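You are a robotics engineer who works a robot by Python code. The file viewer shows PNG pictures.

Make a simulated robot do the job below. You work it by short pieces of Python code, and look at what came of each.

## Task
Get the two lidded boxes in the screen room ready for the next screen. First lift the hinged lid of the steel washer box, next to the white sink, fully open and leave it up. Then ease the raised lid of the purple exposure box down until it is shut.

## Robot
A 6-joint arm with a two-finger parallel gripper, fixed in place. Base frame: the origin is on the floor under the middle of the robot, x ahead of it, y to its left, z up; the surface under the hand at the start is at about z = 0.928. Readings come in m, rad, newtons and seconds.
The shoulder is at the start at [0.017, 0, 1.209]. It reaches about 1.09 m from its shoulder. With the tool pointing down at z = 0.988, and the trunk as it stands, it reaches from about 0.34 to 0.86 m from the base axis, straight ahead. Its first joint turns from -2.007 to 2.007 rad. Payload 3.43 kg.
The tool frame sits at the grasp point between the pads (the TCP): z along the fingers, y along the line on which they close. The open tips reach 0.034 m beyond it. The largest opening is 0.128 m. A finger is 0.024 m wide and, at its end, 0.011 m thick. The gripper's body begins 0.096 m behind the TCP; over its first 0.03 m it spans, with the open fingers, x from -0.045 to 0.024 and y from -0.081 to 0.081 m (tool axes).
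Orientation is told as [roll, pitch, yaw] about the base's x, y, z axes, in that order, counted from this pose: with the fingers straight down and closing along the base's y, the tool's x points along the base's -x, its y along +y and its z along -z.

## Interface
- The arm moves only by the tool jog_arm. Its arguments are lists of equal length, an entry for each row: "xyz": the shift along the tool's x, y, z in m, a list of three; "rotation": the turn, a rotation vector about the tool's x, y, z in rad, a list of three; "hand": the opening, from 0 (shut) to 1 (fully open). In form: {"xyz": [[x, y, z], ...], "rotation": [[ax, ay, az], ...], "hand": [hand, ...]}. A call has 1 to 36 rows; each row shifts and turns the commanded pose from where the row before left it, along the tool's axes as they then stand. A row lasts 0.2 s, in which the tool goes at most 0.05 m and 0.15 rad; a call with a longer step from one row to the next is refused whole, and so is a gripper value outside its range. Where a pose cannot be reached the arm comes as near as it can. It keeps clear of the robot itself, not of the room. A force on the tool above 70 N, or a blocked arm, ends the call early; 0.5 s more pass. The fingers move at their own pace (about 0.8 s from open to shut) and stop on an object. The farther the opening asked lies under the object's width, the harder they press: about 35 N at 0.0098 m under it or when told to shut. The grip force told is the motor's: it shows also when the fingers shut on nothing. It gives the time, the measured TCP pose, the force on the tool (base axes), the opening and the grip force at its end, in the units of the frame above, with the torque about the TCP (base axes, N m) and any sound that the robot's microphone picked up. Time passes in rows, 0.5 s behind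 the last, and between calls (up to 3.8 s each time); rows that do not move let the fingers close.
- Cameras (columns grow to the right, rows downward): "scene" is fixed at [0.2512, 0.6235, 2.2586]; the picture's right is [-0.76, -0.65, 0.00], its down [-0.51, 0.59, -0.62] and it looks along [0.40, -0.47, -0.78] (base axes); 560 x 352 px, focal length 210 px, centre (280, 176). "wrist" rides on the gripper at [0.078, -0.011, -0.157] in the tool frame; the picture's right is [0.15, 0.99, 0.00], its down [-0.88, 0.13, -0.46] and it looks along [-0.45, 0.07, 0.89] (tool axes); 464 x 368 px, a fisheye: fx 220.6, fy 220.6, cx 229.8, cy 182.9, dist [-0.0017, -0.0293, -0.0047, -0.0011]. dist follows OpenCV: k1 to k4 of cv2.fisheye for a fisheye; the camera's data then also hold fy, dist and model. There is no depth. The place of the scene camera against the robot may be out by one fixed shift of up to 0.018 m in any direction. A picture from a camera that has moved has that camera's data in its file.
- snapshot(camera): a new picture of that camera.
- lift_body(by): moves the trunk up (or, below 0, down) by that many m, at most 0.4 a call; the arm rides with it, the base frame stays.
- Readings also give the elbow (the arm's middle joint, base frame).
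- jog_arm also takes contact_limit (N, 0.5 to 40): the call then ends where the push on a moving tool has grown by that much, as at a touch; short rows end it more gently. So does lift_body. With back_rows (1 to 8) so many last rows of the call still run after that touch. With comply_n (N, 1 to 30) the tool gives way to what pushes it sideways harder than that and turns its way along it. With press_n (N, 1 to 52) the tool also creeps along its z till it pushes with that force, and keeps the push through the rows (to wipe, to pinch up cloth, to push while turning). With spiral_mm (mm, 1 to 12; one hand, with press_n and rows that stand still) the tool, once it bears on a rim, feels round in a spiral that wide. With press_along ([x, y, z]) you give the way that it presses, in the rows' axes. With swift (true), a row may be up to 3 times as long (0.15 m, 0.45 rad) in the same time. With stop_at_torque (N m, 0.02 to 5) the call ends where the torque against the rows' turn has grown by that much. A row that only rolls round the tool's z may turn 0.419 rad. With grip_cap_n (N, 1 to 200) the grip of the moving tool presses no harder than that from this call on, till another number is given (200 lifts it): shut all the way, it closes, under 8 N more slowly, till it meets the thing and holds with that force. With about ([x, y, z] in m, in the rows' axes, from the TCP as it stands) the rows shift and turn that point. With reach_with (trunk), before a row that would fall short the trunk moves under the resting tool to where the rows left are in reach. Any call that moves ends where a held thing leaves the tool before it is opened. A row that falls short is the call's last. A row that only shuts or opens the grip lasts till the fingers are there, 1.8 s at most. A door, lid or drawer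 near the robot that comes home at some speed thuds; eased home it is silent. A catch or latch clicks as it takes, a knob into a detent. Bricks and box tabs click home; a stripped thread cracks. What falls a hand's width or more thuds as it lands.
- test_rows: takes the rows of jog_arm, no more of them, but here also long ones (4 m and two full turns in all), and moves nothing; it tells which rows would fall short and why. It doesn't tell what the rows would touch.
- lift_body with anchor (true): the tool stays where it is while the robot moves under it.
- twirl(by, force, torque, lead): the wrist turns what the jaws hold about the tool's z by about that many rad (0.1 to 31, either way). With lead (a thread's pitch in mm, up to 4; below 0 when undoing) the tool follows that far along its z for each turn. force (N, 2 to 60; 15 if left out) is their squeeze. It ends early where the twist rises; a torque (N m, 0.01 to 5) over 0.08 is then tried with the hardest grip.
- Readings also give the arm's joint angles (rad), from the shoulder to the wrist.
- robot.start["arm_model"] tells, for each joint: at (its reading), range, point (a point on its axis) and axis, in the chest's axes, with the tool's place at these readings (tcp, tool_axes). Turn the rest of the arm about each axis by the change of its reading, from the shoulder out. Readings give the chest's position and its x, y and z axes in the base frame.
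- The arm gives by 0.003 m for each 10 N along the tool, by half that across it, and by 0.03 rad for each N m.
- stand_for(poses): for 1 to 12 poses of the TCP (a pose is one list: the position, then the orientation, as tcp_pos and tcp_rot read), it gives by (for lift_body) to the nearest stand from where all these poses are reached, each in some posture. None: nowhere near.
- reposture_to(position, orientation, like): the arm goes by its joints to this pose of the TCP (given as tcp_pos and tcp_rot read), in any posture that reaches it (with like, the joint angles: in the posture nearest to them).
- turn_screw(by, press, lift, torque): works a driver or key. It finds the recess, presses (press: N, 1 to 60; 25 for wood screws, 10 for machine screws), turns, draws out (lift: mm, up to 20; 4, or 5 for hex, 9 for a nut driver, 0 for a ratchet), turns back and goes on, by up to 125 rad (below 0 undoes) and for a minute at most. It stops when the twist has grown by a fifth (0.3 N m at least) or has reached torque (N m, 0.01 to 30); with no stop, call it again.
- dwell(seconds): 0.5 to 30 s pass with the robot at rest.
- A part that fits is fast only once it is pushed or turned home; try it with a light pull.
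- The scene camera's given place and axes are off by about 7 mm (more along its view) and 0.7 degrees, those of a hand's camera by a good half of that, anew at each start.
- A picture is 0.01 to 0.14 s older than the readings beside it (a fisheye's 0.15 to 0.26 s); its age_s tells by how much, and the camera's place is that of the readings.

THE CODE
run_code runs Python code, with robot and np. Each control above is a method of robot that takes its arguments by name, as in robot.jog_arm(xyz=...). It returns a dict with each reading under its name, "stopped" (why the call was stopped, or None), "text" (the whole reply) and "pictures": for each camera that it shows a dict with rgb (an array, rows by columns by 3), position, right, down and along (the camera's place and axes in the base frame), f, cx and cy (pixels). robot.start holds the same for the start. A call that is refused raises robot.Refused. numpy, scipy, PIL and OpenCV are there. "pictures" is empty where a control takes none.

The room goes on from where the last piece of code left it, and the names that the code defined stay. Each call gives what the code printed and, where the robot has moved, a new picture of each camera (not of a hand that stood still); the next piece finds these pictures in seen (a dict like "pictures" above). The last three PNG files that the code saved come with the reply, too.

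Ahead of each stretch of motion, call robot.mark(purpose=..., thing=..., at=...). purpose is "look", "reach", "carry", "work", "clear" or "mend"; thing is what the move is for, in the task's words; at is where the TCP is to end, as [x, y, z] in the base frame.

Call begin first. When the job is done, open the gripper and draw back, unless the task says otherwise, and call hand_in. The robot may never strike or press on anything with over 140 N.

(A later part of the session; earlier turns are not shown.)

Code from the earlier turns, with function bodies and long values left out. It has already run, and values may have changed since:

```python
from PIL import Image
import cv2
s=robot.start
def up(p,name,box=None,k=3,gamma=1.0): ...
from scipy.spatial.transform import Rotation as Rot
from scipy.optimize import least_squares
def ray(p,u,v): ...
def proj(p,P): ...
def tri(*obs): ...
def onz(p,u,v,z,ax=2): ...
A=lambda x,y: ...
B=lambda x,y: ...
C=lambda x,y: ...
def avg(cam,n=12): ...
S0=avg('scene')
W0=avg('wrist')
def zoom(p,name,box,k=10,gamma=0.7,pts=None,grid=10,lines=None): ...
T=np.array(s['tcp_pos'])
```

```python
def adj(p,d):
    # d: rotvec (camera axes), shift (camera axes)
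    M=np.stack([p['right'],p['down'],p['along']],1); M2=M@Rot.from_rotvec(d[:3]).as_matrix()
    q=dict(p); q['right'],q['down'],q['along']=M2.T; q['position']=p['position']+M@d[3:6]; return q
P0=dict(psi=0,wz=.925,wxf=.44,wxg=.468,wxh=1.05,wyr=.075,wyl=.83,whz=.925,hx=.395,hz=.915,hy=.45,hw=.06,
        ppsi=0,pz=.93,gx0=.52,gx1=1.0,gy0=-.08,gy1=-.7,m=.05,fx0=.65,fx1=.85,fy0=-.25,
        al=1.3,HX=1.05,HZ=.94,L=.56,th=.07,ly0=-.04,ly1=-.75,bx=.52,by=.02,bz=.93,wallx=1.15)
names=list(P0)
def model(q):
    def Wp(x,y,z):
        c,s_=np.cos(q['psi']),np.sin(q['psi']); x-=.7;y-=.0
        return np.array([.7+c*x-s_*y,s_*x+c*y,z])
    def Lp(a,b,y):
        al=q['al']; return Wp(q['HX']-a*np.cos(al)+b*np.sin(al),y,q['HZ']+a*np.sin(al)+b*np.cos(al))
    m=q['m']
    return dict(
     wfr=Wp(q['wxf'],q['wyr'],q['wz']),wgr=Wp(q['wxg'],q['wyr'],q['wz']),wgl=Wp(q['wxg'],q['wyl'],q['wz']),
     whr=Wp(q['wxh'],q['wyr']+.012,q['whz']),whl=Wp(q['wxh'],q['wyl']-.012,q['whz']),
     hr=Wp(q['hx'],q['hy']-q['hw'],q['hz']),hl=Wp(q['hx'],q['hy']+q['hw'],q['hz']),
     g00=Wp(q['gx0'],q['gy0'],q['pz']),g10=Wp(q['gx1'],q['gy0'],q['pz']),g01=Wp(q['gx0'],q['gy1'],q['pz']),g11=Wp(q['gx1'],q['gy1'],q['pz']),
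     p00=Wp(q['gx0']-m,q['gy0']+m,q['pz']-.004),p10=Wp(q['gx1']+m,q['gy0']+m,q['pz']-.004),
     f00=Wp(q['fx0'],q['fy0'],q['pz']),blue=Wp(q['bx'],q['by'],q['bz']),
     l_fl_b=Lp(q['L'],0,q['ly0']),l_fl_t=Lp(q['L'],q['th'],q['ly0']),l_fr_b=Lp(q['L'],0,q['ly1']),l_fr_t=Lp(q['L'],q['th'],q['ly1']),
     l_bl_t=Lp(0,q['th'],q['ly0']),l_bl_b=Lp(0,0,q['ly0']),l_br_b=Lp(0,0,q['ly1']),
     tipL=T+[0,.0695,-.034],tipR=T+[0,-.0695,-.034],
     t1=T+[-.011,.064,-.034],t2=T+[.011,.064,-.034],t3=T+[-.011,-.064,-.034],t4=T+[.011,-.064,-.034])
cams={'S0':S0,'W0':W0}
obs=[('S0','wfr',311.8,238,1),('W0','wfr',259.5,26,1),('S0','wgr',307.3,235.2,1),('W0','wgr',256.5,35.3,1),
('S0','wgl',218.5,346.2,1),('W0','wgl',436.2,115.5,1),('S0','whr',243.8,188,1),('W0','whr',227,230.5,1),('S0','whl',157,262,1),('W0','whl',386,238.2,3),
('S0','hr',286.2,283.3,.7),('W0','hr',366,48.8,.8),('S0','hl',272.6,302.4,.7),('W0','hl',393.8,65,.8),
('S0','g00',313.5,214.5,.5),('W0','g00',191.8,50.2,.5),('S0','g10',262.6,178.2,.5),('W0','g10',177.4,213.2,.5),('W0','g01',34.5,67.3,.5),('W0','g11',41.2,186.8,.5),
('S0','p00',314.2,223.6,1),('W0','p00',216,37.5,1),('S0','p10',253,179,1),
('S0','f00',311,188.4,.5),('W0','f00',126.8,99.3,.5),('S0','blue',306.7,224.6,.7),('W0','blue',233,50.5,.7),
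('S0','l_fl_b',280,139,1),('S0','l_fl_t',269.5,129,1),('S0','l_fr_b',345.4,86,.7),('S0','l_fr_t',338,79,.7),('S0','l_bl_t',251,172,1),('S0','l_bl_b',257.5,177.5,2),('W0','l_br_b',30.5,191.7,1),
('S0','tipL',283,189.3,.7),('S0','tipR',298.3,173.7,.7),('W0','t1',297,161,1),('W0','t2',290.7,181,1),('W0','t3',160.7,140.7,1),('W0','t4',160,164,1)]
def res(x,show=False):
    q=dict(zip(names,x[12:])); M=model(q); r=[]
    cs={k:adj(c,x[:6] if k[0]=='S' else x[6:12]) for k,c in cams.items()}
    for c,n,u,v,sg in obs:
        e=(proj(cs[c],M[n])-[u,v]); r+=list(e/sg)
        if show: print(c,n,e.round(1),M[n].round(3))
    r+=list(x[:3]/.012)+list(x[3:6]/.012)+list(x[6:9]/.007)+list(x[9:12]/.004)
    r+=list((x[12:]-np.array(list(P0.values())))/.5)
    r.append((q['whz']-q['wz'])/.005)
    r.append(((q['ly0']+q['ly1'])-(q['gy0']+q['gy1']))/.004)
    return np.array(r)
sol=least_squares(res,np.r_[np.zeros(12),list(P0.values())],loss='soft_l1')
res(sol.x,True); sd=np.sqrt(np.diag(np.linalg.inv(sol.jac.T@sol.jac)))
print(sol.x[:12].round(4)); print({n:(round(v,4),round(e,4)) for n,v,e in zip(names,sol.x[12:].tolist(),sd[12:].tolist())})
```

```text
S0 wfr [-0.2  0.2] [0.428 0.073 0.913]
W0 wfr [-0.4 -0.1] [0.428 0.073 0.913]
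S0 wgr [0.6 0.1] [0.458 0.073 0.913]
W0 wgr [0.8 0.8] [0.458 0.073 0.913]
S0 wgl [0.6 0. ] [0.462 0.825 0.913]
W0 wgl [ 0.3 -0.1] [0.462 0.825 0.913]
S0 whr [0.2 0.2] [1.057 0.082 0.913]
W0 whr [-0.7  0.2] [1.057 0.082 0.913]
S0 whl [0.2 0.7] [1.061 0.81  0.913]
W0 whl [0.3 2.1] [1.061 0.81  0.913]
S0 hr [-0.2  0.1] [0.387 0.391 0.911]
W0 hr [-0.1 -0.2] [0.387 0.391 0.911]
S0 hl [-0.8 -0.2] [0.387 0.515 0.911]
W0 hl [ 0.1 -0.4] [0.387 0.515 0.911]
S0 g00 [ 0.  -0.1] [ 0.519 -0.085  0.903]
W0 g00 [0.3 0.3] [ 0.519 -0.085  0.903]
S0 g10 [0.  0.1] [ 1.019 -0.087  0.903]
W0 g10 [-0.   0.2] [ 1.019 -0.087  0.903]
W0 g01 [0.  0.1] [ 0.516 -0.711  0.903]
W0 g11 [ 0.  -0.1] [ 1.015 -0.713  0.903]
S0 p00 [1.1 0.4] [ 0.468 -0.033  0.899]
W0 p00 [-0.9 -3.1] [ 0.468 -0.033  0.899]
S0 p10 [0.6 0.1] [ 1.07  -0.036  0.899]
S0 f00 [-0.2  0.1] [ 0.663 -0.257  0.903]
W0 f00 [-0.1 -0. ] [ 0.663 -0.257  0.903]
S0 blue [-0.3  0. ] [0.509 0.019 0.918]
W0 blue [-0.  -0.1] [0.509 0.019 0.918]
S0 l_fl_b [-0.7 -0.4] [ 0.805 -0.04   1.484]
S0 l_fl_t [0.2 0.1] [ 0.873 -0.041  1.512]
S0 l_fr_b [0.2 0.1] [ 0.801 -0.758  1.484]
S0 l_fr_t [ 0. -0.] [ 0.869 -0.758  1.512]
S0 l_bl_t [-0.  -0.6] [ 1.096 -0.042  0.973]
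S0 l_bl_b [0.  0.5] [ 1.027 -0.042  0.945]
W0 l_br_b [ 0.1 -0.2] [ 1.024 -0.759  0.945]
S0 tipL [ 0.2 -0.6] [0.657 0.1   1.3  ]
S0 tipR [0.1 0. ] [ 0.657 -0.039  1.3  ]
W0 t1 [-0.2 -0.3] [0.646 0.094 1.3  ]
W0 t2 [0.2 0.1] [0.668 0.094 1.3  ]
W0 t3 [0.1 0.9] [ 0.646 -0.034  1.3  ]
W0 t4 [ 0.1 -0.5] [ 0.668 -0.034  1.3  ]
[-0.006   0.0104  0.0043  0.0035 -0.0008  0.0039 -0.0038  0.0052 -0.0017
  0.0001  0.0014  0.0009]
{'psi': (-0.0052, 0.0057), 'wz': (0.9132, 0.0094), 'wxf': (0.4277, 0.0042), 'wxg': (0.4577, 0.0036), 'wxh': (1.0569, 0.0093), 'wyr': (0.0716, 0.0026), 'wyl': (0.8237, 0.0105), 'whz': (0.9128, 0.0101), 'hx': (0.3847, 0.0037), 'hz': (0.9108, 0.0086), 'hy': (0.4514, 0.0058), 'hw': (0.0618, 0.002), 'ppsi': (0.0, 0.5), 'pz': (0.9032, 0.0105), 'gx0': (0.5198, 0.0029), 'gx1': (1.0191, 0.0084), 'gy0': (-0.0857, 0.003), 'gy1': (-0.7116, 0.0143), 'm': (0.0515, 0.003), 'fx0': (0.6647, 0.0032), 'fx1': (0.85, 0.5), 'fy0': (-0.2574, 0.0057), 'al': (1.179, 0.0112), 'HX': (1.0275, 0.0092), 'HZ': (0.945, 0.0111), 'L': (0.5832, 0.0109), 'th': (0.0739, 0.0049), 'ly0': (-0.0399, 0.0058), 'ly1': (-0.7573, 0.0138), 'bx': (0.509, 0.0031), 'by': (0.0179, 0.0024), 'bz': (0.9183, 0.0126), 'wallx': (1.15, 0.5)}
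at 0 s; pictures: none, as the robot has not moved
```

```python
am=s['arm_model']; R0=np.diag([-1.,1,-1])
def pose(r): return np.array(r['tcp_pos']),Rot.from_euler('xyz',r['tcp_rot']).as_matrix()@R0
def rpy(R): return Rot.from_matrix(R@R0.T).as_euler('xyz')
def fk(q,chest,pts=False):
    R=np.eye(3);t=np.zeros(3);P=[]
    for i in range(7):
        a=np.array(am['axis'][i]);p=np.array(am['point'][i]); P.append(R@p+t+chest)
        if i==2: continue
        Ri=Rot.from_rotvec(a/np.linalg.norm(a)*(q[i]-am['at'][i])).as_matrix()
        t=t+R@(p-Ri@p);R=R@Ri
    out=(R@np.array(am['tcp'])+t+chest,R@np.array(am['tool_axes']).T)
    return out+(P,) if pts else out
idx=[0,1,3,4,5,6]; lo=np.array(am['range'])[idx,0];hi=np.array(am['range'])[idx,1]
def ik(p,R,q0,chest):
    def f(x):
        q=np.zeros(7);q[idx]=x;pp,RR=fk(q,chest);return np.r_[pp-p,.3*Rot.from_matrix(RR@R.T).as_rotvec()]
    so=least_squares(f,np.clip(np.array(q0)[idx],lo+1e-4,hi-1e-4),bounds=(lo,hi));q=np.zeros(7);q[idx]=so.x;return q,np.linalg.norm(so.fun)
def barR(pitch,yaw,side):
    # pitch: down from +x; yaw: about the closing line toward +y; side: camera toward side*y
    pitch,yaw=np.radians([pitch,yaw])
    f=np.array([np.cos(pitch),0,-np.sin(pitch)]);Y=np.array([0,1.,0])
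    z=f*np.cos(yaw)+Y*np.sin(yaw); x=side*(Y*np.cos(yaw)-f*np.sin(yaw)); return np.stack([x,np.cross(z,x),z],1)
np.set_printoptions(precision=3,suppress=True,linewidth=150)
chest=np.array(s['chest position'])
Sa=adj(S0,sol.x[:6]);Wa=adj(W0,sol.x[6:12])
print('wall foot',onz(Wa,218,151,0),'side wall foot',onz(Sa,350,219,0))
print('purple bar',onz(Sa,313.5,100.3,-.40,1),onz(Sa,303,108,1.55),onz(Sa,323,92.5,1.55))
for ch in (chest,chest+[0,0,.06]):
  q=np.array([-1.1,.7,0,2,1.8,.8,0])
  for th in range(0,91,10):
    t=np.radians(th);b=np.array([1.05-.663*np.cos(t),.44,.92+.663*np.sin(t)])
    R=barR(35-th*.55,10,-1);q,e=ik(b-.012*R[:,2],R,q,ch);print(th,q,round(e,4))
for side,q in ((-1,[.4,.8,0,.7,1.2,-.4,0]),(1,[.4,.8,0,.7,-1.2,.4,0])):
  for th in (68,60,50,40,30,20,10,0):
    t=np.radians(th+4.5);b=np.array([1.03-.63*np.cos(t),-.39,.94+.63*np.sin(t)])
    R=barR(35-th*.4,0,side);q,e=ik(b-.012*R[:,2],R,q,chest+[0,0,.06]);print(th,q,round(e,4))
```

```text
wall foot [1.101 0.019 0.   ] side wall foot [ 0.336 -0.782  0.   ]
purple bar [ 0.835 -0.4    1.53 ] [ 0.821 -0.269  1.55 ] [ 0.823 -0.482  1.55 ]
0 [-1.191  0.779  0.     2.221  1.069 -0.896 -1.601] 0.0
10 [-1.198  0.539  0.     2.279  1.189 -0.914 -1.817] 0.0
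20 [-1.157  0.34   0.     2.26   1.263 -0.913 -2.06 ] 0.0
30 [-1.076  0.213  0.     2.169  1.284 -0.88  -2.281] 0.0
40 [-0.966  0.174  0.     2.016  1.263 -0.811 -2.451] 0.0
50 [-0.845  0.22   0.     1.806  1.218 -0.715 -2.564] 0.0
60 [-0.728  0.342  0.     1.534  1.169 -0.607 -2.637] 0.0
70 [-0.624  0.545  0.     1.168  1.163 -0.492 -2.725] 0.0
80 [-0.535  0.889  0.     0.579  1.358 -0.354 -3.002] 0.0077
90 [-0.453  1.13   0.     0.216  1.32  -0.22  -3.002] 0.083
0 [-1.191  0.932  0.     2.158  1.009 -0.942 -1.503] 0.0
10 [-1.198  0.691  0.     2.25   1.107 -0.965 -1.678] 0.0
20 [-1.157  0.476  0.     2.265  1.166 -0.962 -1.895] 0.0
30 [-1.076  0.324  0.     2.205  1.176 -0.929 -2.106] 0.0
40 [-0.966  0.257  0.     2.074  1.144 -0.861 -2.273] 0.0
50 [-0.845  0.278  0.     1.882  1.084 -0.77  -2.382] 0.0
60 [-0.728  0.381  0.     1.625  1.013 -0.667 -2.443] 0.0
70 [-0.624  0.563  0.     1.282  0.963 -0.556 -2.495] 0.0
80 [-0.537  0.876  0.     0.729  1.082 -0.406 -2.702] 0.0
90 [-0.456  1.196  0.     0.195  1.231 -0.241 -2.908] 0.0651
68 [ 0.606  0.576  0.     1.143 -1.595 -0.6   -0.065] 0.0
60 [ 0.679  0.414  0.     1.44  -1.523 -0.666 -0.214] 0.0
50 [ 0.782  0.28   0.     1.726 -1.492 -0.752 -0.36 ] 0.0
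40 [ 0.892  0.218  0.     1.95  -1.483 -0.832 -0.514] 0.0
30 [ 0.999  0.236  0.     2.12  -1.473 -0.891 -0.699] 0.0
20 [ 1.087  0.339  0.     2.229 -1.443 -0.919 -0.921] 0.0
10 [ 1.144  0.519  0.     2.267 -1.377 -0.92  -1.161] 0.0
0 [ 1.162  0.75   0.     2.228 -1.277 -0.903 -1.379] 0.0
68 [ 0.606  0.576  0.     1.143  1.547  0.6   -0.065] 0.0
60 [ 0.679  0.414  0.     1.44   1.619  0.666 -0.214] 0.0
50 [ 0.782  0.28   0.     1.726  1.65   0.752 -0.36 ] 0.0
40 [ 0.892  0.218  0.     1.95   1.658  0.832 -0.514] 0.0
30 [ 0.999  0.236  0.     2.12   1.668  0.891 -0.699] 0.0
20 [ 1.087  0.339  0.     2.229  1.698  0.92  -0.921] 0.0
10 [ 1.144  0.519  0.     2.267  1.765  0.92  -1.161] 0.0
0 [ 1.162  0.75   0.     2.228  1.865  0.903 -1.379] 0.0
at 0 s; pictures: none, as the robot has not moved
```

```python
from scipy.spatial.transform import Slerp
cmd=pose(s); last=s
def rows_for(poses,hands,start=None):
    p,R=start if start is not None else cmd; X=[];Q=[]
    for pp,RR in poses:
        X.append((R.T@(pp-p)).tolist());Q.append(Rot.from_matrix(R.T@RR).as_rotvec().tolist());p,R=pp,RR
    h=[float(hands)]*len(X) if np.isscalar(hands) else [float(v) for v in hands]
    return dict(xyz=X,rotation=Q,hand=h)
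def ease(n,a=.25):
    t=(np.arange(n)+.5)/n; v=np.minimum(1,np.minimum(t,1-t)/a); c=np.cumsum(v); return c/c[-1]
def path(p1,R1,n,ctrl=(),start=None):
    p0,Ra=start if start is not None else cmd; sl=Slerp([0,1],Rot.from_matrix([Ra,R1])); out=[]
    for u in ease(n):
        P=[np.array(v,float) for v in (p0,*ctrl,p1)]
        while len(P)>1: P=[a*(1-u)+b*u for a,b in zip(P,P[1:])]
        out.append((P[0],sl(min(u,1)).as_matrix()))
    return out
def check(poses,every=2):
    q=np.array(last['joint angles']);ch=np.array(last['chest position'])
    for i,(p,R) in enumerate(poses):
        q,e=ik(p,R,q,ch)
        if i%every==0 or i==len(poses)-1: print(i,p,q,round(e,4))
    rw=rows_for(poses,1); print('max step',np.linalg.norm(rw['xyz'],axis=1).max(),np.linalg.norm(rw['rotation'],axis=1).max())
    print(robot.test_rows(**rw)['text'])
log=[]
def go(poses,hands,**kw):
    global cmd,last
    r=robot.jog_arm(**rows_for(poses,hands),**kw); last=r; log.append(r)
    m=pose(r); cmd=poses[-1] if not r['stopped'] else m
    print(r['text']); print('meas-cmd',(m[0]-poses[-1][0]).round(4).tolist(),Rot.from_matrix(m[1]@poses[-1][1].T).as_rotvec()); return r
bar=np.array([.388,.435,.917]); Rg=barR(35,10,-1)
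pl=path(bar-.10*Rg[:,2],Rg,20,ctrl=[bar-.10*Rg[:,2]+[.03,-.08,.2]])
check(pl)
```

```text
0 [0.653 0.034 1.332] [-0.056  0.432  0.     1.211 -0.005  1.492  0.047] 0.0
2 [0.62  0.066 1.315] [-0.127  0.323  0.     1.412 -0.043  1.356  0.045] 0.0
4 [0.559 0.126 1.28 ] [-0.286  0.167  0.     1.714 -0.139  1.134  0.084] 0.0
6 [0.491 0.194 1.234] [-0.51   0.058  0.     1.981 -0.317  0.922  0.222] 0.0
8 [0.434 0.254 1.188] [-0.744  0.039  0.     2.162 -0.575  0.777  0.458] 0.0
10 [0.388 0.306 1.139] [-0.958  0.101  0.     2.277 -0.901  0.704  0.762] 0.0
12 [0.351 0.349 1.09 ] [-1.132  0.226  0.     2.341 -1.249  0.704  1.07 ] 0.0
14 [0.325 0.385 1.039] [-1.257  0.391  0.     2.367 -1.57   0.767  1.322] 0.0
16 [0.312 0.407 0.997] [-1.32   0.54   0.     2.368 -1.795  0.853  1.464] 0.0
18 [0.308 0.417 0.976] [-1.339  0.618  0.     2.363 -1.898  0.906  1.513] 0.0
19 [0.307 0.418 0.973] [-1.341  0.628  0.     2.362 -1.91   0.913  1.519] 0.0
max step 0.05426435915721146 0.12426641676890098
every row is in reach
at 0 s; pictures: scene, wrist
```

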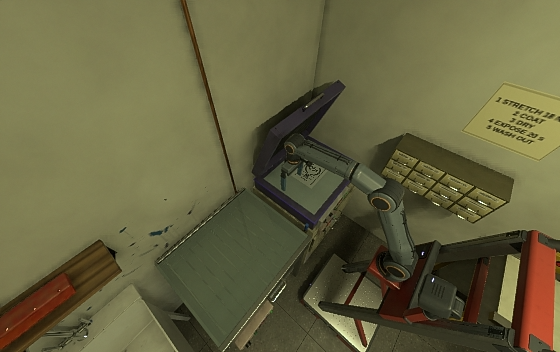

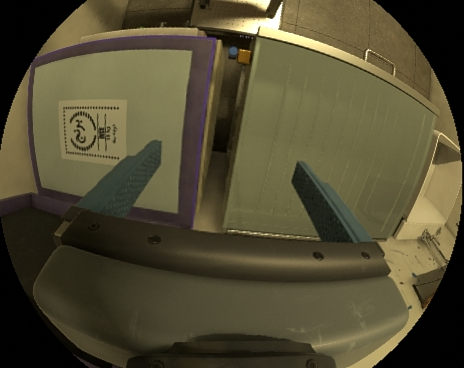

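```python
pl=path(bar-.10*Rg[:,2],Rg,23,ctrl=[bar-.10*Rg[:,2]+[.03,-.08,.2]])
robot.mark(purpose='reach',thing='lid of the steel washer box',at=pl[-1][0].tolist())
r=go(pl,np.linspace(1,.45,23))
```

```text
t: 5.0
tcp_pos: [0.3062, 0.418, 0.9726]
tcp_rot: [-0.965, -0.1, 1.718]
force: [0.4, 0.5, -0.1]
moment: [-0.02, 0.04, 0.01]
gripper_width: 0.0577
grasp_force: 0.0
joint angles: [-1.339, 0.63, 0.0, 2.361, -1.916, 0.911, 1.52]
elbow: [0.0807, 0.2714, 1.5236]
joints allow a turn about the tool's z of: [1.396, -4.538]
trunk travel left (down, up): [-0.724, 0.066]
chest position: [0.0173, 0.0004, 1.2083]
chest axes: [[1.0, 0.0, 0.0], [0.0, 1.0, 0.0], [0.0, 0.0, 1.0]]
meas-cmd [-0.0011, 0.0004, -0.0009] [-0.     0.002  0.004]
at 5 s; pictures: scene, wrist
```

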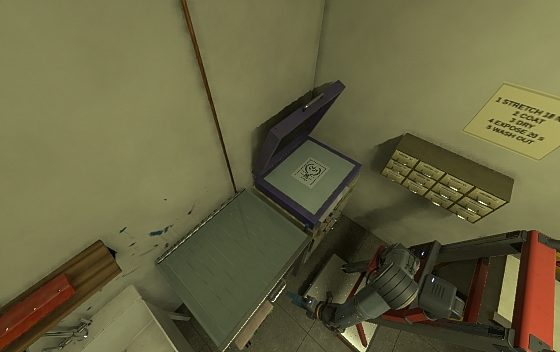

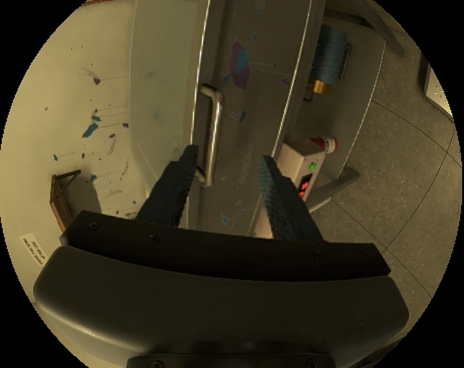

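```python
S1=avg('scene');W1=avg('wrist'); T1=pose(last)
print({k:v for k,v in W1.items() if k!='rgb'})
M=model(dict(zip(names,sol.x[12:])))
W1a=adj(W1,sol.x[6:12])
zoom(W1a,'a.png',(160,70,290,205),8,.6,pts=[M[k] for k in('hr','hl')])
zoom(W1a,'b.png',(30,0,260,240),5,.6,pts=[M[k] for k in('hr','hl','whl','whr','wgl')])
zoom(S1,'c.png',(245,70,370,240),7,.6)
```

```text
{'position': array([0.199, 0.312, 1.063]), 'right': array([-0.548, -0.146, -0.824]), 'down': array([-0.569,  0.787,  0.239]), 'along': array([ 0.613,  0.6  , -0.514]), 'f': 220.6, 'cx': 229.8, 'cy': 182.9, 'fy': 220.6, 'dist': array([-0.002, -0.029, -0.005, -0.001]), 'model': 'fisheye', 'age_s': 0.201}
at 5 s; pictures: a.png, b.png, c.png
```

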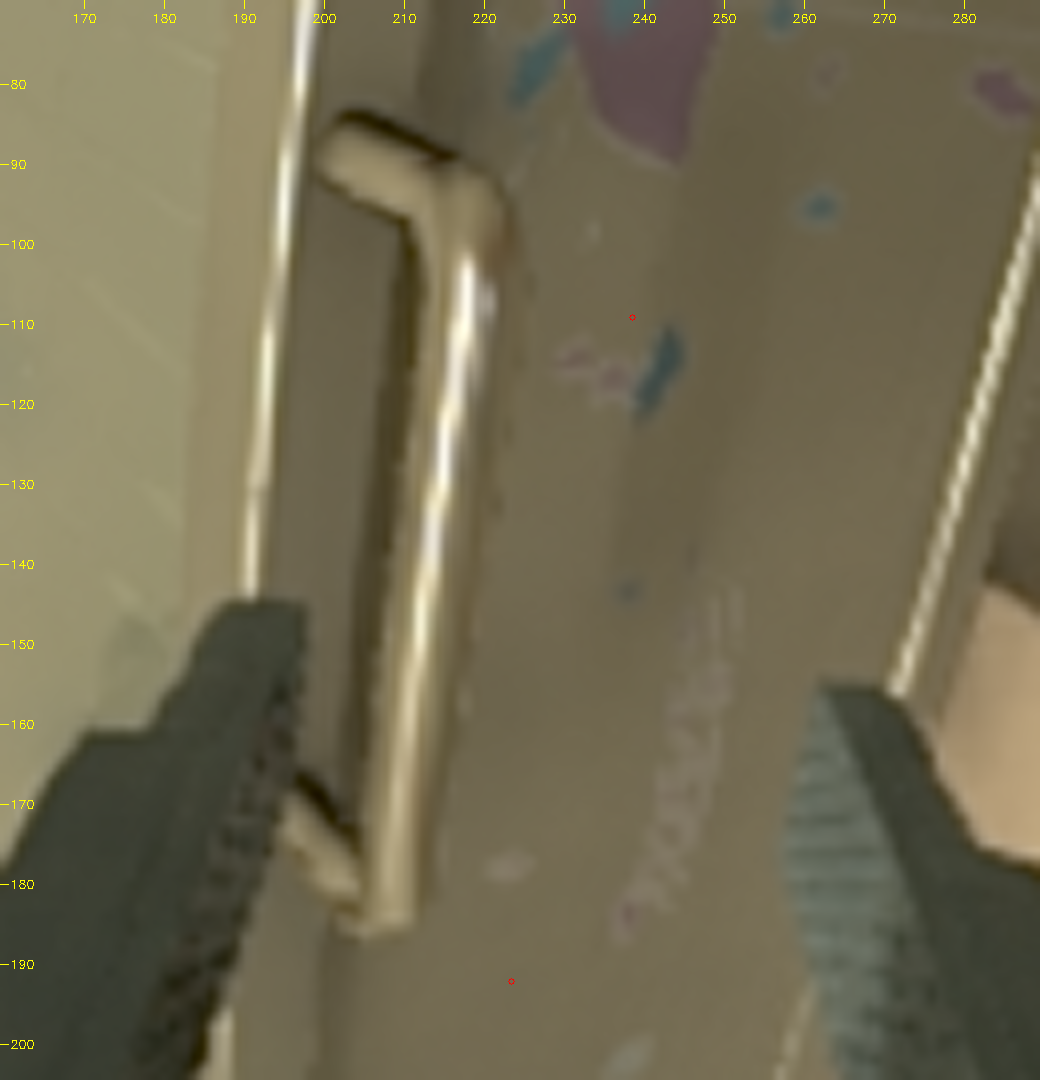

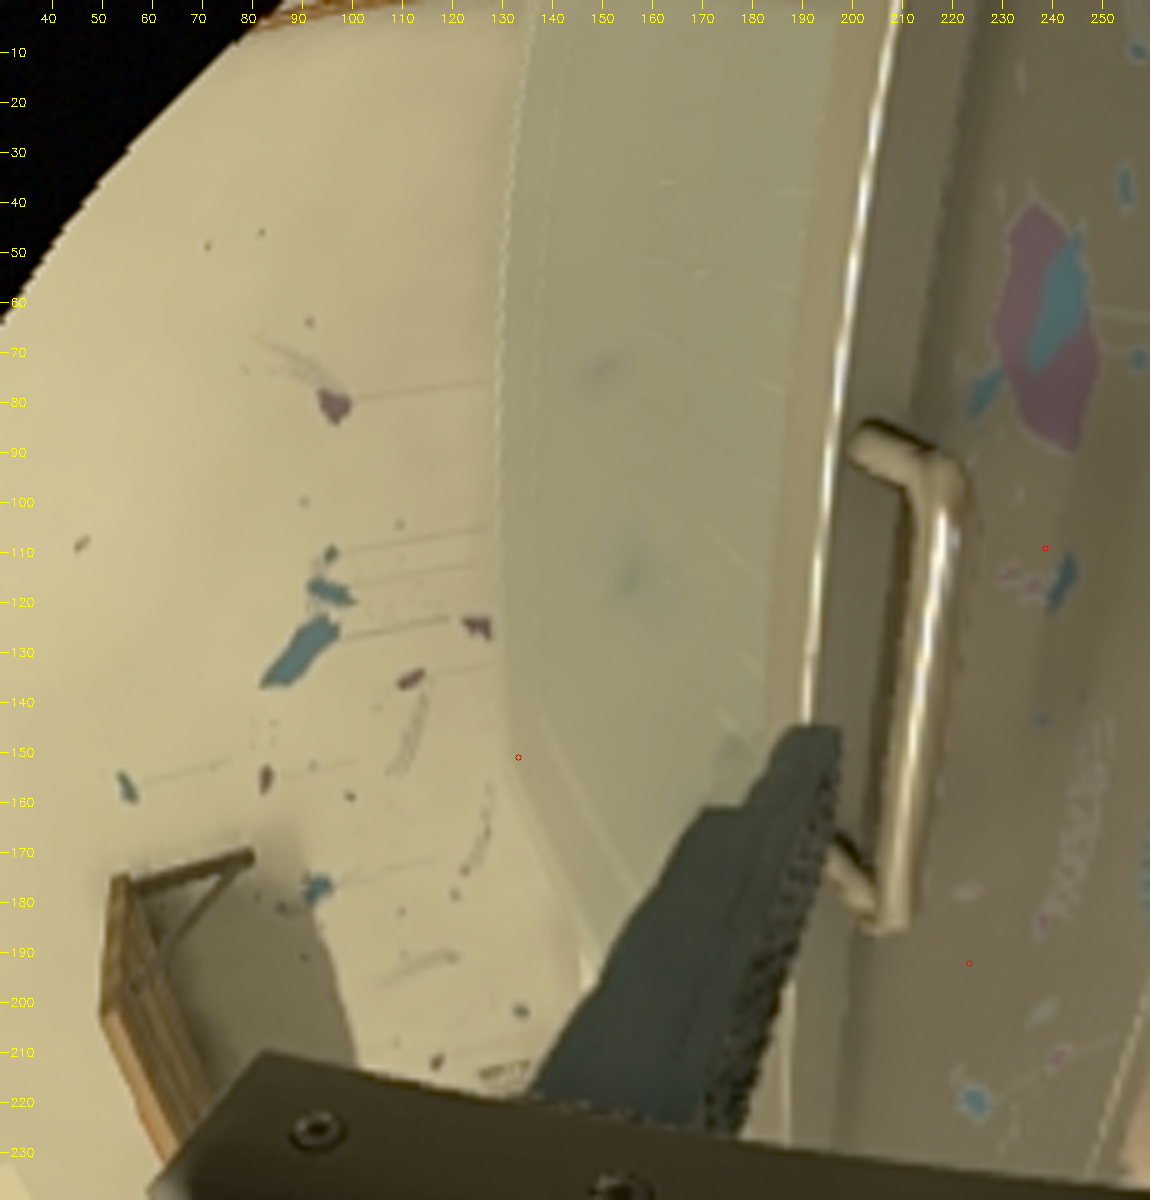

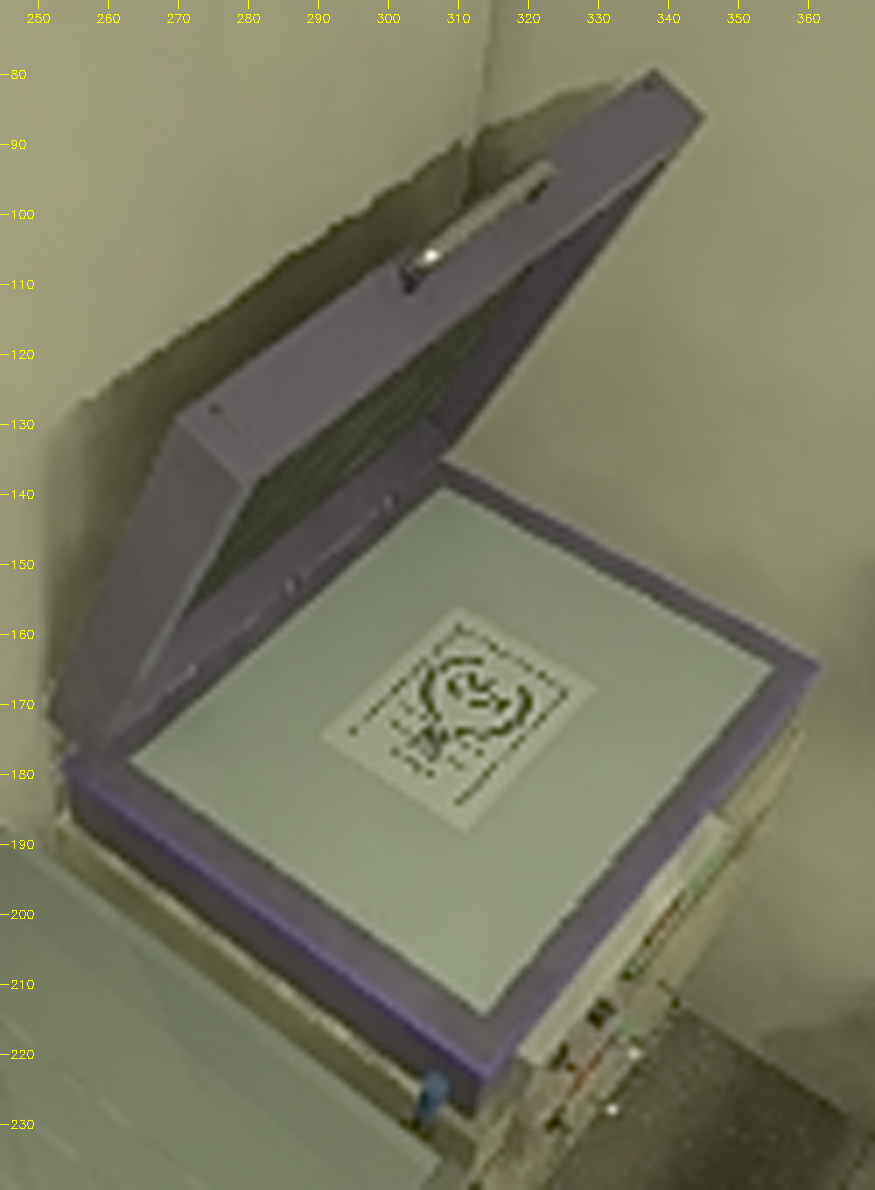

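```python
cams.update(S1=S1,W1=W1)
P0.update(s1y=.5,s1z=1.05,s2y=.6,s2z=1.3,s3y=.7,s3z=.95,s4y=.8,s4z=1.,fy1=-.5,e1=.3,e2=.4,e3=.5,e4=.3,e5=.5,e6=.3,e7=.5,hxr=.43)
names=list(P0); model0=model
def model(q):
    M=model0(q)
    def Wp(x,y,z):
        c,s_=np.cos(q['psi']),np.sin(q['psi']); x-=.7
        return np.array([.7+c*x-s_*y,s_*x+c*y,z])
    for i in '1234': M['s'+i]=Wp(q['wallx'],q[f's{i}y'],q[f's{i}z'])
    M['f01']=Wp(q['fx0'],q['fy1'],q['pz']);M['f11']=Wp(q['fx1'],q['fy1'],q['pz']);M['f10']=Wp(q['fx1'],q['fy0'],q['pz'])
    M['p01']=Wp(q['gx0']-q['m'],q['gy1']-q['m'],q['pz']-.004)
    for i in '123': M['e'+i]=Wp(q['wxf']+.001,q['e'+i],q['wz'])
    for i in '45': M['e'+i]=Wp(q['wxh'],q['e'+i],q['whz']+.003)
    M['rr']=Wp(q['hxr'],q['hy']-q['hw'],q['hz'])
    M['tip1a']=T1[0]+T1[1]@[0,-.034,.034]
    return M
obs+=[('W1','hr',218.3,96,1.2),('W1','hl',207.5,184,1.2),('W1','rr',203,87.5,1),('W1','whl',131,149,3),
('W1','s1',96.7,80.7,.7),('S0','s1',189,212,.7),('W1','s2',45.8,108.2,.5),('S0','s2',164.8,199,.5),('W1','s3',125.3,125,.7),('S0','s3',166.2,244.8,.7),('W1','s4',111.7,135.3,.5),('S0','s4',155.5,245.2,.5),
('S1','g01',355.3,164.8,.5),('S1','g11',308,139,.5),('S1','f01',329.8,167.6,.5),('S1','f11',309.8,155.8,.5),('S1','f10',290.3,174.8,.5),('W0','f01',57.6,100.5,.5),('W0','f11',61.5,158,.5),
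('S1','p01',362,164.5,1),('S1','l_br_b',308.2,135,1.5),
('W1','e1',208.3,1,.7),('W1','e2',196.7,80,.7),('W1','e3',190.8,142,.7),('W1','e4',131.8,35,1),('W1','e5',128.7,85,1)]
sol=least_squares(res,np.r_[np.zeros(12),list(P0.values())],loss='soft_l1')
res(sol.x,True); sd=np.sqrt(np.diag(np.linalg.inv(sol.jac.T@sol.jac)))
print(sol.x[:12].round(4).tolist()); print({n:(round(v,4),round(e,4)) for n,v,e in zip(names,sol.x[12:].tolist(),sd[12:].tolist())})
Q=dict(zip(names,sol.x[12:]));M=model(Q)
zoom(adj(S1,sol.x[:6]),'a.png',(260,265,340,335),12,.6,pts=[M[k] for k in('hr','hl','tip1a')]+[T1[0]+T1[1]@[0,.034,.034]])
```

```text
S0 wfr [-0.3 -0.5] [0.434 0.071 0.942]
W0 wfr [-0.3  0.2] [0.434 0.071 0.942]
S0 wgr [ 0.7 -0.4] [0.461 0.07  0.942]
W0 wgr [1.  0.4] [0.461 0.07  0.942]
S0 wgl [0.4 0.1] [0.463 0.794 0.942]
W0 wgl [1.3 0.1] [0.463 0.794 0.942]
S0 whr [-0.3  0.6] [1.045 0.081 0.921]
W0 whr [-0.6 -0.3] [1.045 0.081 0.921]
S0 whl [0.3 0.3] [1.047 0.78  0.921]
W0 whl [-1.4  1.6] [1.047 0.78  0.921]
S0 hr [-0.  -0.3] [0.392 0.376 0.936]
W0 hr [ 0.  -0.2] [0.392 0.376 0.936]
S0 hl [-0.7 -0.6] [0.393 0.496 0.936]
W0 hl [ 0.3 -0.3] [0.393 0.496 0.936]
S0 g00 [ 0.1 -0.2] [ 0.519 -0.081  0.927]
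W0 g00 [0.3 0.2] [ 0.519 -0.081  0.927]
S0 g10 [0.2 0.1] [ 0.997 -0.082  0.927]
W0 g10 [0.1 0.2] [ 0.997 -0.082  0.927]
W0 g01 [0.2 0.2] [ 0.517 -0.682  0.927]
W0 g11 [-0.1 -0. ] [ 0.995 -0.683  0.927]
S0 p00 [1.2 0.2] [ 0.471 -0.032  0.923]
W0 p00 [-1.3 -2.9] [ 0.471 -0.032  0.923]
S0 p10 [1.  0.1] [ 1.046 -0.034  0.923]
S0 f00 [-0.2  0.1] [ 0.658 -0.247  0.927]
W0 f00 [-0.1 -0. ] [ 0.658 -0.247  0.927]
S0 blue [-0.2  0. ] [0.51  0.019 0.94 ]
W0 blue [-0.  -0.1] [0.51  0.019 0.94 ]
S0 l_fl_b [-0.6 -0.7] [ 0.797 -0.035  1.486]
S0 l_fl_t [ 0.3 -0.2] [ 0.864 -0.035  1.512]
S0 l_fr_b [0.2 0.3] [ 0.795 -0.729  1.486]
S0 l_fr_t [0.  0.2] [ 0.861 -0.729  1.512]
S0 l_bl_t [-0.3 -0.3] [ 1.075 -0.036  0.989]
S0 l_bl_b [-0.2  0.9] [ 1.008 -0.036  0.963]
W0 l_br_b [ 0.4 -0.1] [ 1.006 -0.73   0.963]
S0 tipL [-0.3 -0.1] [0.657 0.1   1.3  ]
S0 tipR [0.1 0.1] [ 0.657 -0.039  1.3  ]
W0 t1 [-0.5 -0.4] [0.646 0.094 1.3  ]
W0 t2 [-0.   0.1] [0.668 0.094 1.3  ]
W0 t3 [0.1 0.8] [ 0.646 -0.034  1.3  ]
W0 t4 [ 0.1 -0.6] [ 0.668 -0.034  1.3  ]
W1 hr [0.5 0.1] [0.392 0.376 0.936]
W1 hl [-0.1 -0. ] [0.393 0.496 0.936]
W1 rr [-0.1  0.1] [0.429 0.376 0.936]
W1 whl [ 0.6 -1.1] [1.047 0.78  0.921]
W1 s1 [-0.2 -0.1] [1.096 0.477 1.046]
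S0 s1 [0.1 0.4] [1.096 0.477 1.046]
W1 s2 [-0.1 -0. ] [1.096 0.537 1.276]
S0 s2 [0.  0.2] [1.096 0.537 1.276]
W1 s3 [ 0.1 -0.2] [1.096 0.689 0.933]
S0 s3 [-0.5 -0.2] [1.096 0.689 0.933]
W1 s4 [-0.  -0.1] [1.097 0.726 0.998]
S0 s4 [-0.1  0. ] [1.097 0.726 0.998]
S1 g01 [-0.2 -0.1] [ 0.517 -0.682  0.927]
S1 g11 [-0.1 -0.1] [ 0.995 -0.683  0.927]
S1 f01 [0.3 0.1] [ 0.657 -0.518  0.927]
S1 f11 [0.2 0.2] [ 0.857 -0.519  0.927]
S1 f10 [-0.2  0.1] [ 0.858 -0.247  0.927]
W0 f01 [0.2 0.1] [ 0.657 -0.518  0.927]
W0 f11 [-0.2  0.1] [ 0.857 -0.519  0.927]
S1 p01 [1.  0.1] [ 0.468 -0.73   0.923]
S1 l_br_b [ 2.1 -2.2] [ 1.006 -0.73   0.963]
W1 e1 [-0. -0.] [0.436 0.267 0.942]
W1 e2 [0. 0.] [0.436 0.368 0.942]
W1 e3 [0.2 0. ] [0.436 0.453 0.942]
W1 e4 [-1.3 -0.1] [1.045 0.306 0.924]
W1 e5 [-0.6 -0. ] [1.046 0.504 0.924]
[-0.0045, 0.0166, -0.0009, -0.0003, 0.001, 0.0404, 0.0024, 0.0053, -0.0019, 0.0003, 0.0027, 0.0007]
{'psi': (-0.0034, 0.0046), 'wz': (0.9418, 0.002), 'wxf': (0.4336, 0.0028), 'wxg': (0.4605, 0.0025), 'wxh': (1.0442, 0.006), 'wyr': (0.0697, 0.0022), 'wyl': (0.7937, 0.0053), 'whz': (0.9206, 0.0048), 'hx': (0.3909, 0.002), 'hz': (0.9359, 0.0021), 'hy': (0.4349, 0.0018), 'hw': (0.0596, 0.0012), 'ppsi': (-0.0, 0.5), 'pz': (0.9271, 0.0064), 'gx0': (0.5195, 0.0019), 'gx1': (0.9976, 0.0055), 'gy0': (-0.0814, 0.002), 'gy1': (-0.6822, 0.0079), 'm': (0.0487, 0.0031), 'fx0': (0.6588, 0.0023), 'fx1': (0.8586, 0.0042), 'fy0': (-0.2467, 0.0036), 'al': (1.187, 0.0101), 'HX': (1.0086, 0.007), 'HZ': (0.9627, 0.0085), 'L': (0.5639, 0.009), 'th': (0.0714, 0.0047), 'ly0': (-0.0347, 0.0045), 'ly1': (-0.7288, 0.0083), 'bx': (0.5095, 0.0023), 'by': (0.0181, 0.002), 'bz': (0.9401, 0.0101), 'wallx': (1.0941, 0.005), 's1y': (0.4779, 0.0039), 's1z': (1.0464, 0.0038), 's2y': (0.5388, 0.0034), 's2z':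 (1.2764, 0.0033), 's3y': (0.6907, 0.0052), 's3z': (0.9326, 0.0043), 's4y': (0.727, 0.0048), 's4z': (0.9982, 0.0035), 'fy1': (-0.5183, 0.0063), 'e1': (0.2661, 0.0021), 'e2': (0.367, 0.0018), 'e3': (0.4524, 0.0023), 'e4': (0.3072, 0.0047), 'e5': (0.5052, 0.0054), 'e6': (0.3, 0.5), 'e7': (0.5, 0.5), 'hxr': (0.4278, 0.0038)}
at 5 s; pictures: a.png
```

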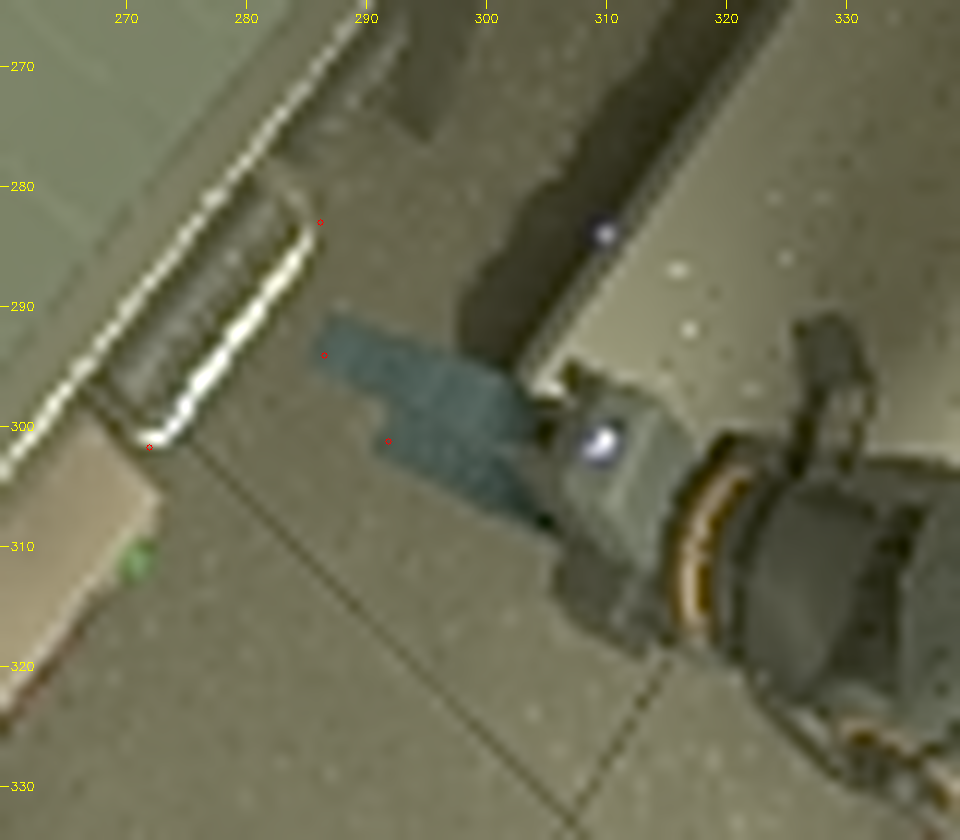

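```python
bar=np.array([.392,.428,.935]); D=.009
pl=path(bar-D*Rg[:,2],Rg,8,ctrl=[bar-.06*Rg[:,2]])
robot.mark(purpose='reach',thing='lid of the steel washer box',at=pl[-1][0].tolist())
r=go(pl,np.linspace(.45,.33,8))
W2=avg('wrist',6);T2=pose(last)
zoom(adj(W2,sol.x[6:12]),'a.png',(150,40,320,250),5,.6,lines=[(M['hr'],M['hl']),(M['hr'],M['rr'])])
```

```text
t: 6.9
tcp_pos: [0.385, 0.4274, 0.9403]
tcp_rot: [-0.966, -0.098, 1.713]
force: [-3.8, -1.1, 2.1]
moment: [-0.05, -0.13, -0.04]
gripper_width: 0.0415
grasp_force: 0.1
joint angles: [-1.166, 0.74, 0.0, 2.246, -2.086, 0.885, 1.525]
elbow: [0.1388, 0.2873, 1.4926]
joints allow a turn about the tool's z of: [1.396, -4.538]
trunk travel left (down, up): [-0.724, 0.066]
chest position: [0.0171, 0.0004, 1.2083]
chest axes: [[1.0, 0.0001, 0.0002], [-0.0001, 1.0, -0.0001], [-0.0002, 0.0001, 1.0]]
meas-cmd [0.0003, 0.001, 0.0002] [-0.002  0.001 -0.001]
at 7 s; pictures: scene, wrist, a.png
```

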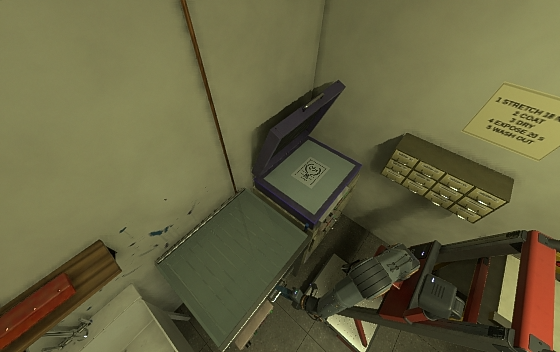

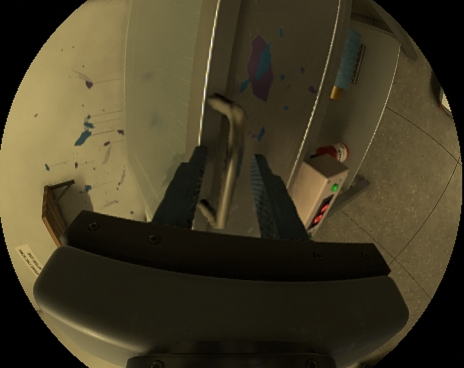

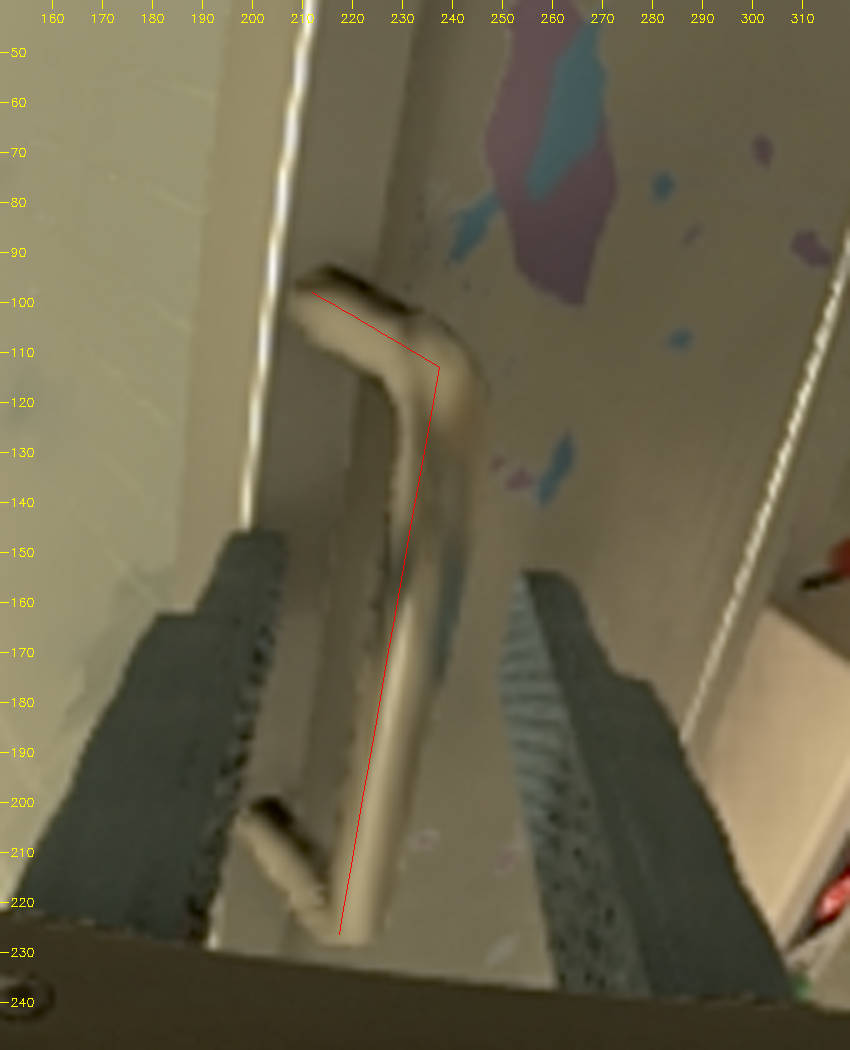

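```python
bar=bar+.0015*Rg[:,1]
robot.mark(purpose='reach',thing='lid of the steel washer box',at=(bar-D*Rg[:,2]).tolist())
r=go([(bar-D*Rg[:,2],Rg)]*6,0,grip_cap_n=22)
```

```text
t: 8.3
tcp_pos: [0.3858, 0.4289, 0.9389]
tcp_rot: [-0.963, -0.096, 1.712]
force: [1.4, 1.3, -0.5]
mean force: [0.63, 0.17, 0.04]
moment: [-0.16, -0.08, 0.13]
gripper_width: 0.014
grasp_force: 21.7
joint angles: [-1.164, 0.744, 0.0, 2.244, -2.089, 0.885, 1.525]
elbow: [0.1418, 0.2873, 1.4926]
joints allow a turn about the tool's z of: [1.396, -4.538]
trunk travel left (down, up): [-0.724, 0.066]
chest position: [0.0175, 0.0005, 1.2083]
chest axes: [[1.0, -0.0001, -0.0001], [0.0001, 1.0, -0.0002], [0.0001, 0.0002, 1.0]]
meas-cmd [0.0019, 0.0025, 0.0] [-0.004  0.004 -0.002]
at 8 s; pictures: scene, wrist
```

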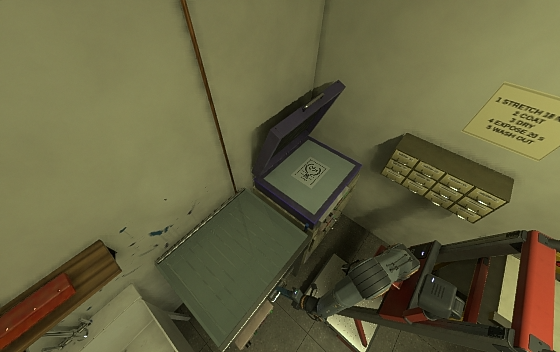

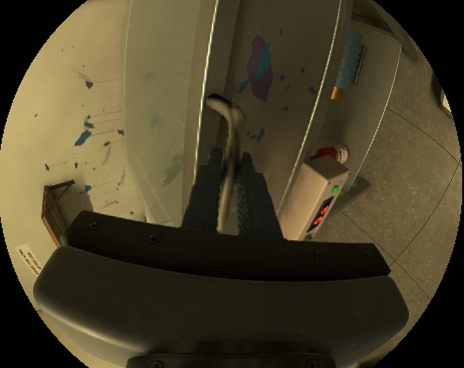

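```python
HW=np.array([1.045,0,.922]); bar0=bar.copy()
def roty(t): return Rot.from_rotvec([0,np.radians(t),0]).as_matrix()
def wpose(th,dr=0):
    v=roty(th)@(bar0-HW); e=v*[1,0,1]/np.linalg.norm(v[[0,2]]); R=barR(35-.55*th,10,-1)
    return HW+v+dr*e-D*R[:,2],R
def wforce(r):
    p,R=pose(r);v=(p+D*R[:,2]-HW)*[1,0,1];e=v/np.linalg.norm(v);t=np.array([e[2],0,-e[0]]);F=np.array(r.get('mean force',r['force']))
    print('radius',np.linalg.norm(v).round(4),'F radial',(F@e).round(1),'F tang',(F@t).round(1))
robot.mark(purpose='work',thing='lid of the steel washer box',at=wpose(15)[0].tolist())
r=go([wpose(15*u) for u in ease(12)],0);wforce(r)
```

```text
t: 11.0
tcp_pos: [0.4021, 0.4279, 1.105]
tcp_rot: [-1.091, -0.079, 1.729]
force: [-12.2, 2.4, -14.1]
moment: [0.04, 0.26, -0.16]
gripper_width: 0.014
grasp_force: 21.6
joint angles: [-1.159, 0.394, 0.0, 2.297, -1.911, 0.881, 1.18]
elbow: [0.0961, 0.1824, 1.5845]
joints allow a turn about the tool's z of: [1.745, -4.189]
trunk travel left (down, up): [-0.724, 0.066]
chest position: [0.0159, 0.0008, 1.2092]
chest axes: [[1.0, 0.0003, 0.0002], [-0.0003, 1.0, -0.0005], [-0.0002, 0.0005, 1.0]]
meas-cmd [-0.0065, 0.0015, -0.0016] [-0.002  0.019  0.004]
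radius 0.6598 F radial 7.9 F tang -16.9
at 11 s; pictures: scene, wrist
```

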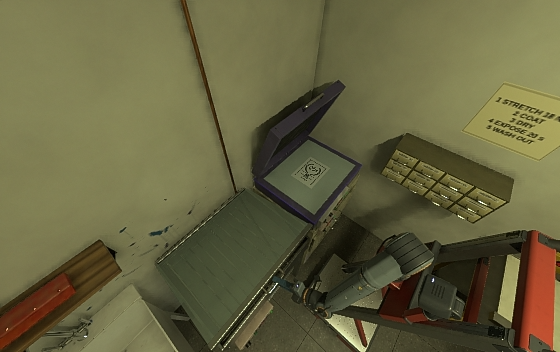

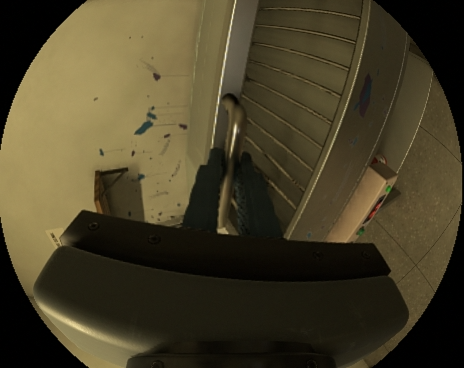

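```python
def barview(name='a.png',y0=.376,y1=.496):
    W=adj(avg('wrist',6),sol.x[6:12]);p,R=pose(last)
    pts=[]
    for d in (0,.009,.018,.027):
        b=p+d*R[:,2]; pts+=[[b[0],y0,b[2]],[b[0],y1,b[2]]]
    zoom(W,name,(170,70,290,240),6,.6,pts=pts); return W
W3=barview();T3=pose(last)
```

```text
at 11 s; pictures: a.png
```

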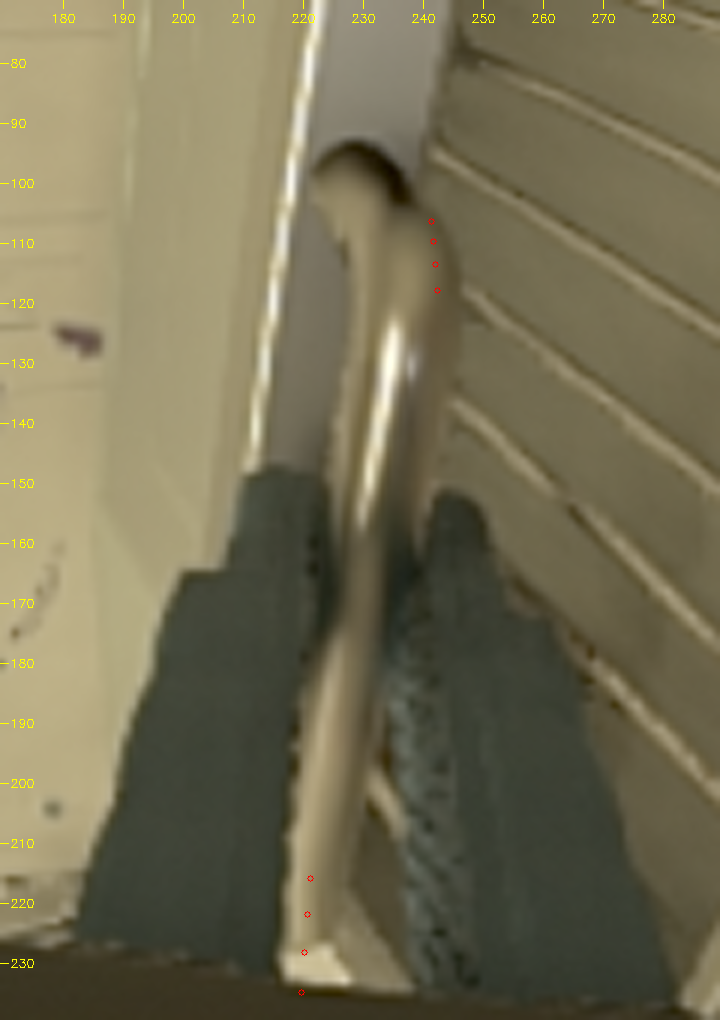

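```python
robot.mark(purpose='work',thing='lid of the steel washer box',at=wpose(50,.002)[0].tolist())
r=go([wpose(15+35*u,.002*u) for u in ease(20,.2)],0);wforce(r)
W4=barview();T4=pose(last)
```

```text
t: 15.3
tcp_pos: [0.6192, 0.4288, 1.433]
tcp_rot: [-1.429, -0.029, 1.747]
force: [-13.7, -1.5, -5.5]
moment: [0.23, 0.11, -0.06]
gripper_width: 0.014
grasp_force: 21.4
joint angles: [-0.819, 0.209, 0.0, 1.803, -1.918, 0.675, 0.569]
elbow: [0.1052, 0.0905, 1.6102]
joints allow a turn about the tool's z of: [2.443, -3.491]
trunk travel left (down, up): [-0.724, 0.066]
chest position: [0.0155, 0.0003, 1.2092]
chest axes: [[1.0, -0.0001, 0.0006], [0.0001, 1.0, -0.0001], [-0.0006, 0.0001, 1.0]]
meas-cmd [-0.0045, 0.0024, -0.0002] [0.004 0.014 0.003]
radius 0.6586 F radial 4.4 F tang -14.1
at 15 s; pictures: scene, wrist, a.png
```

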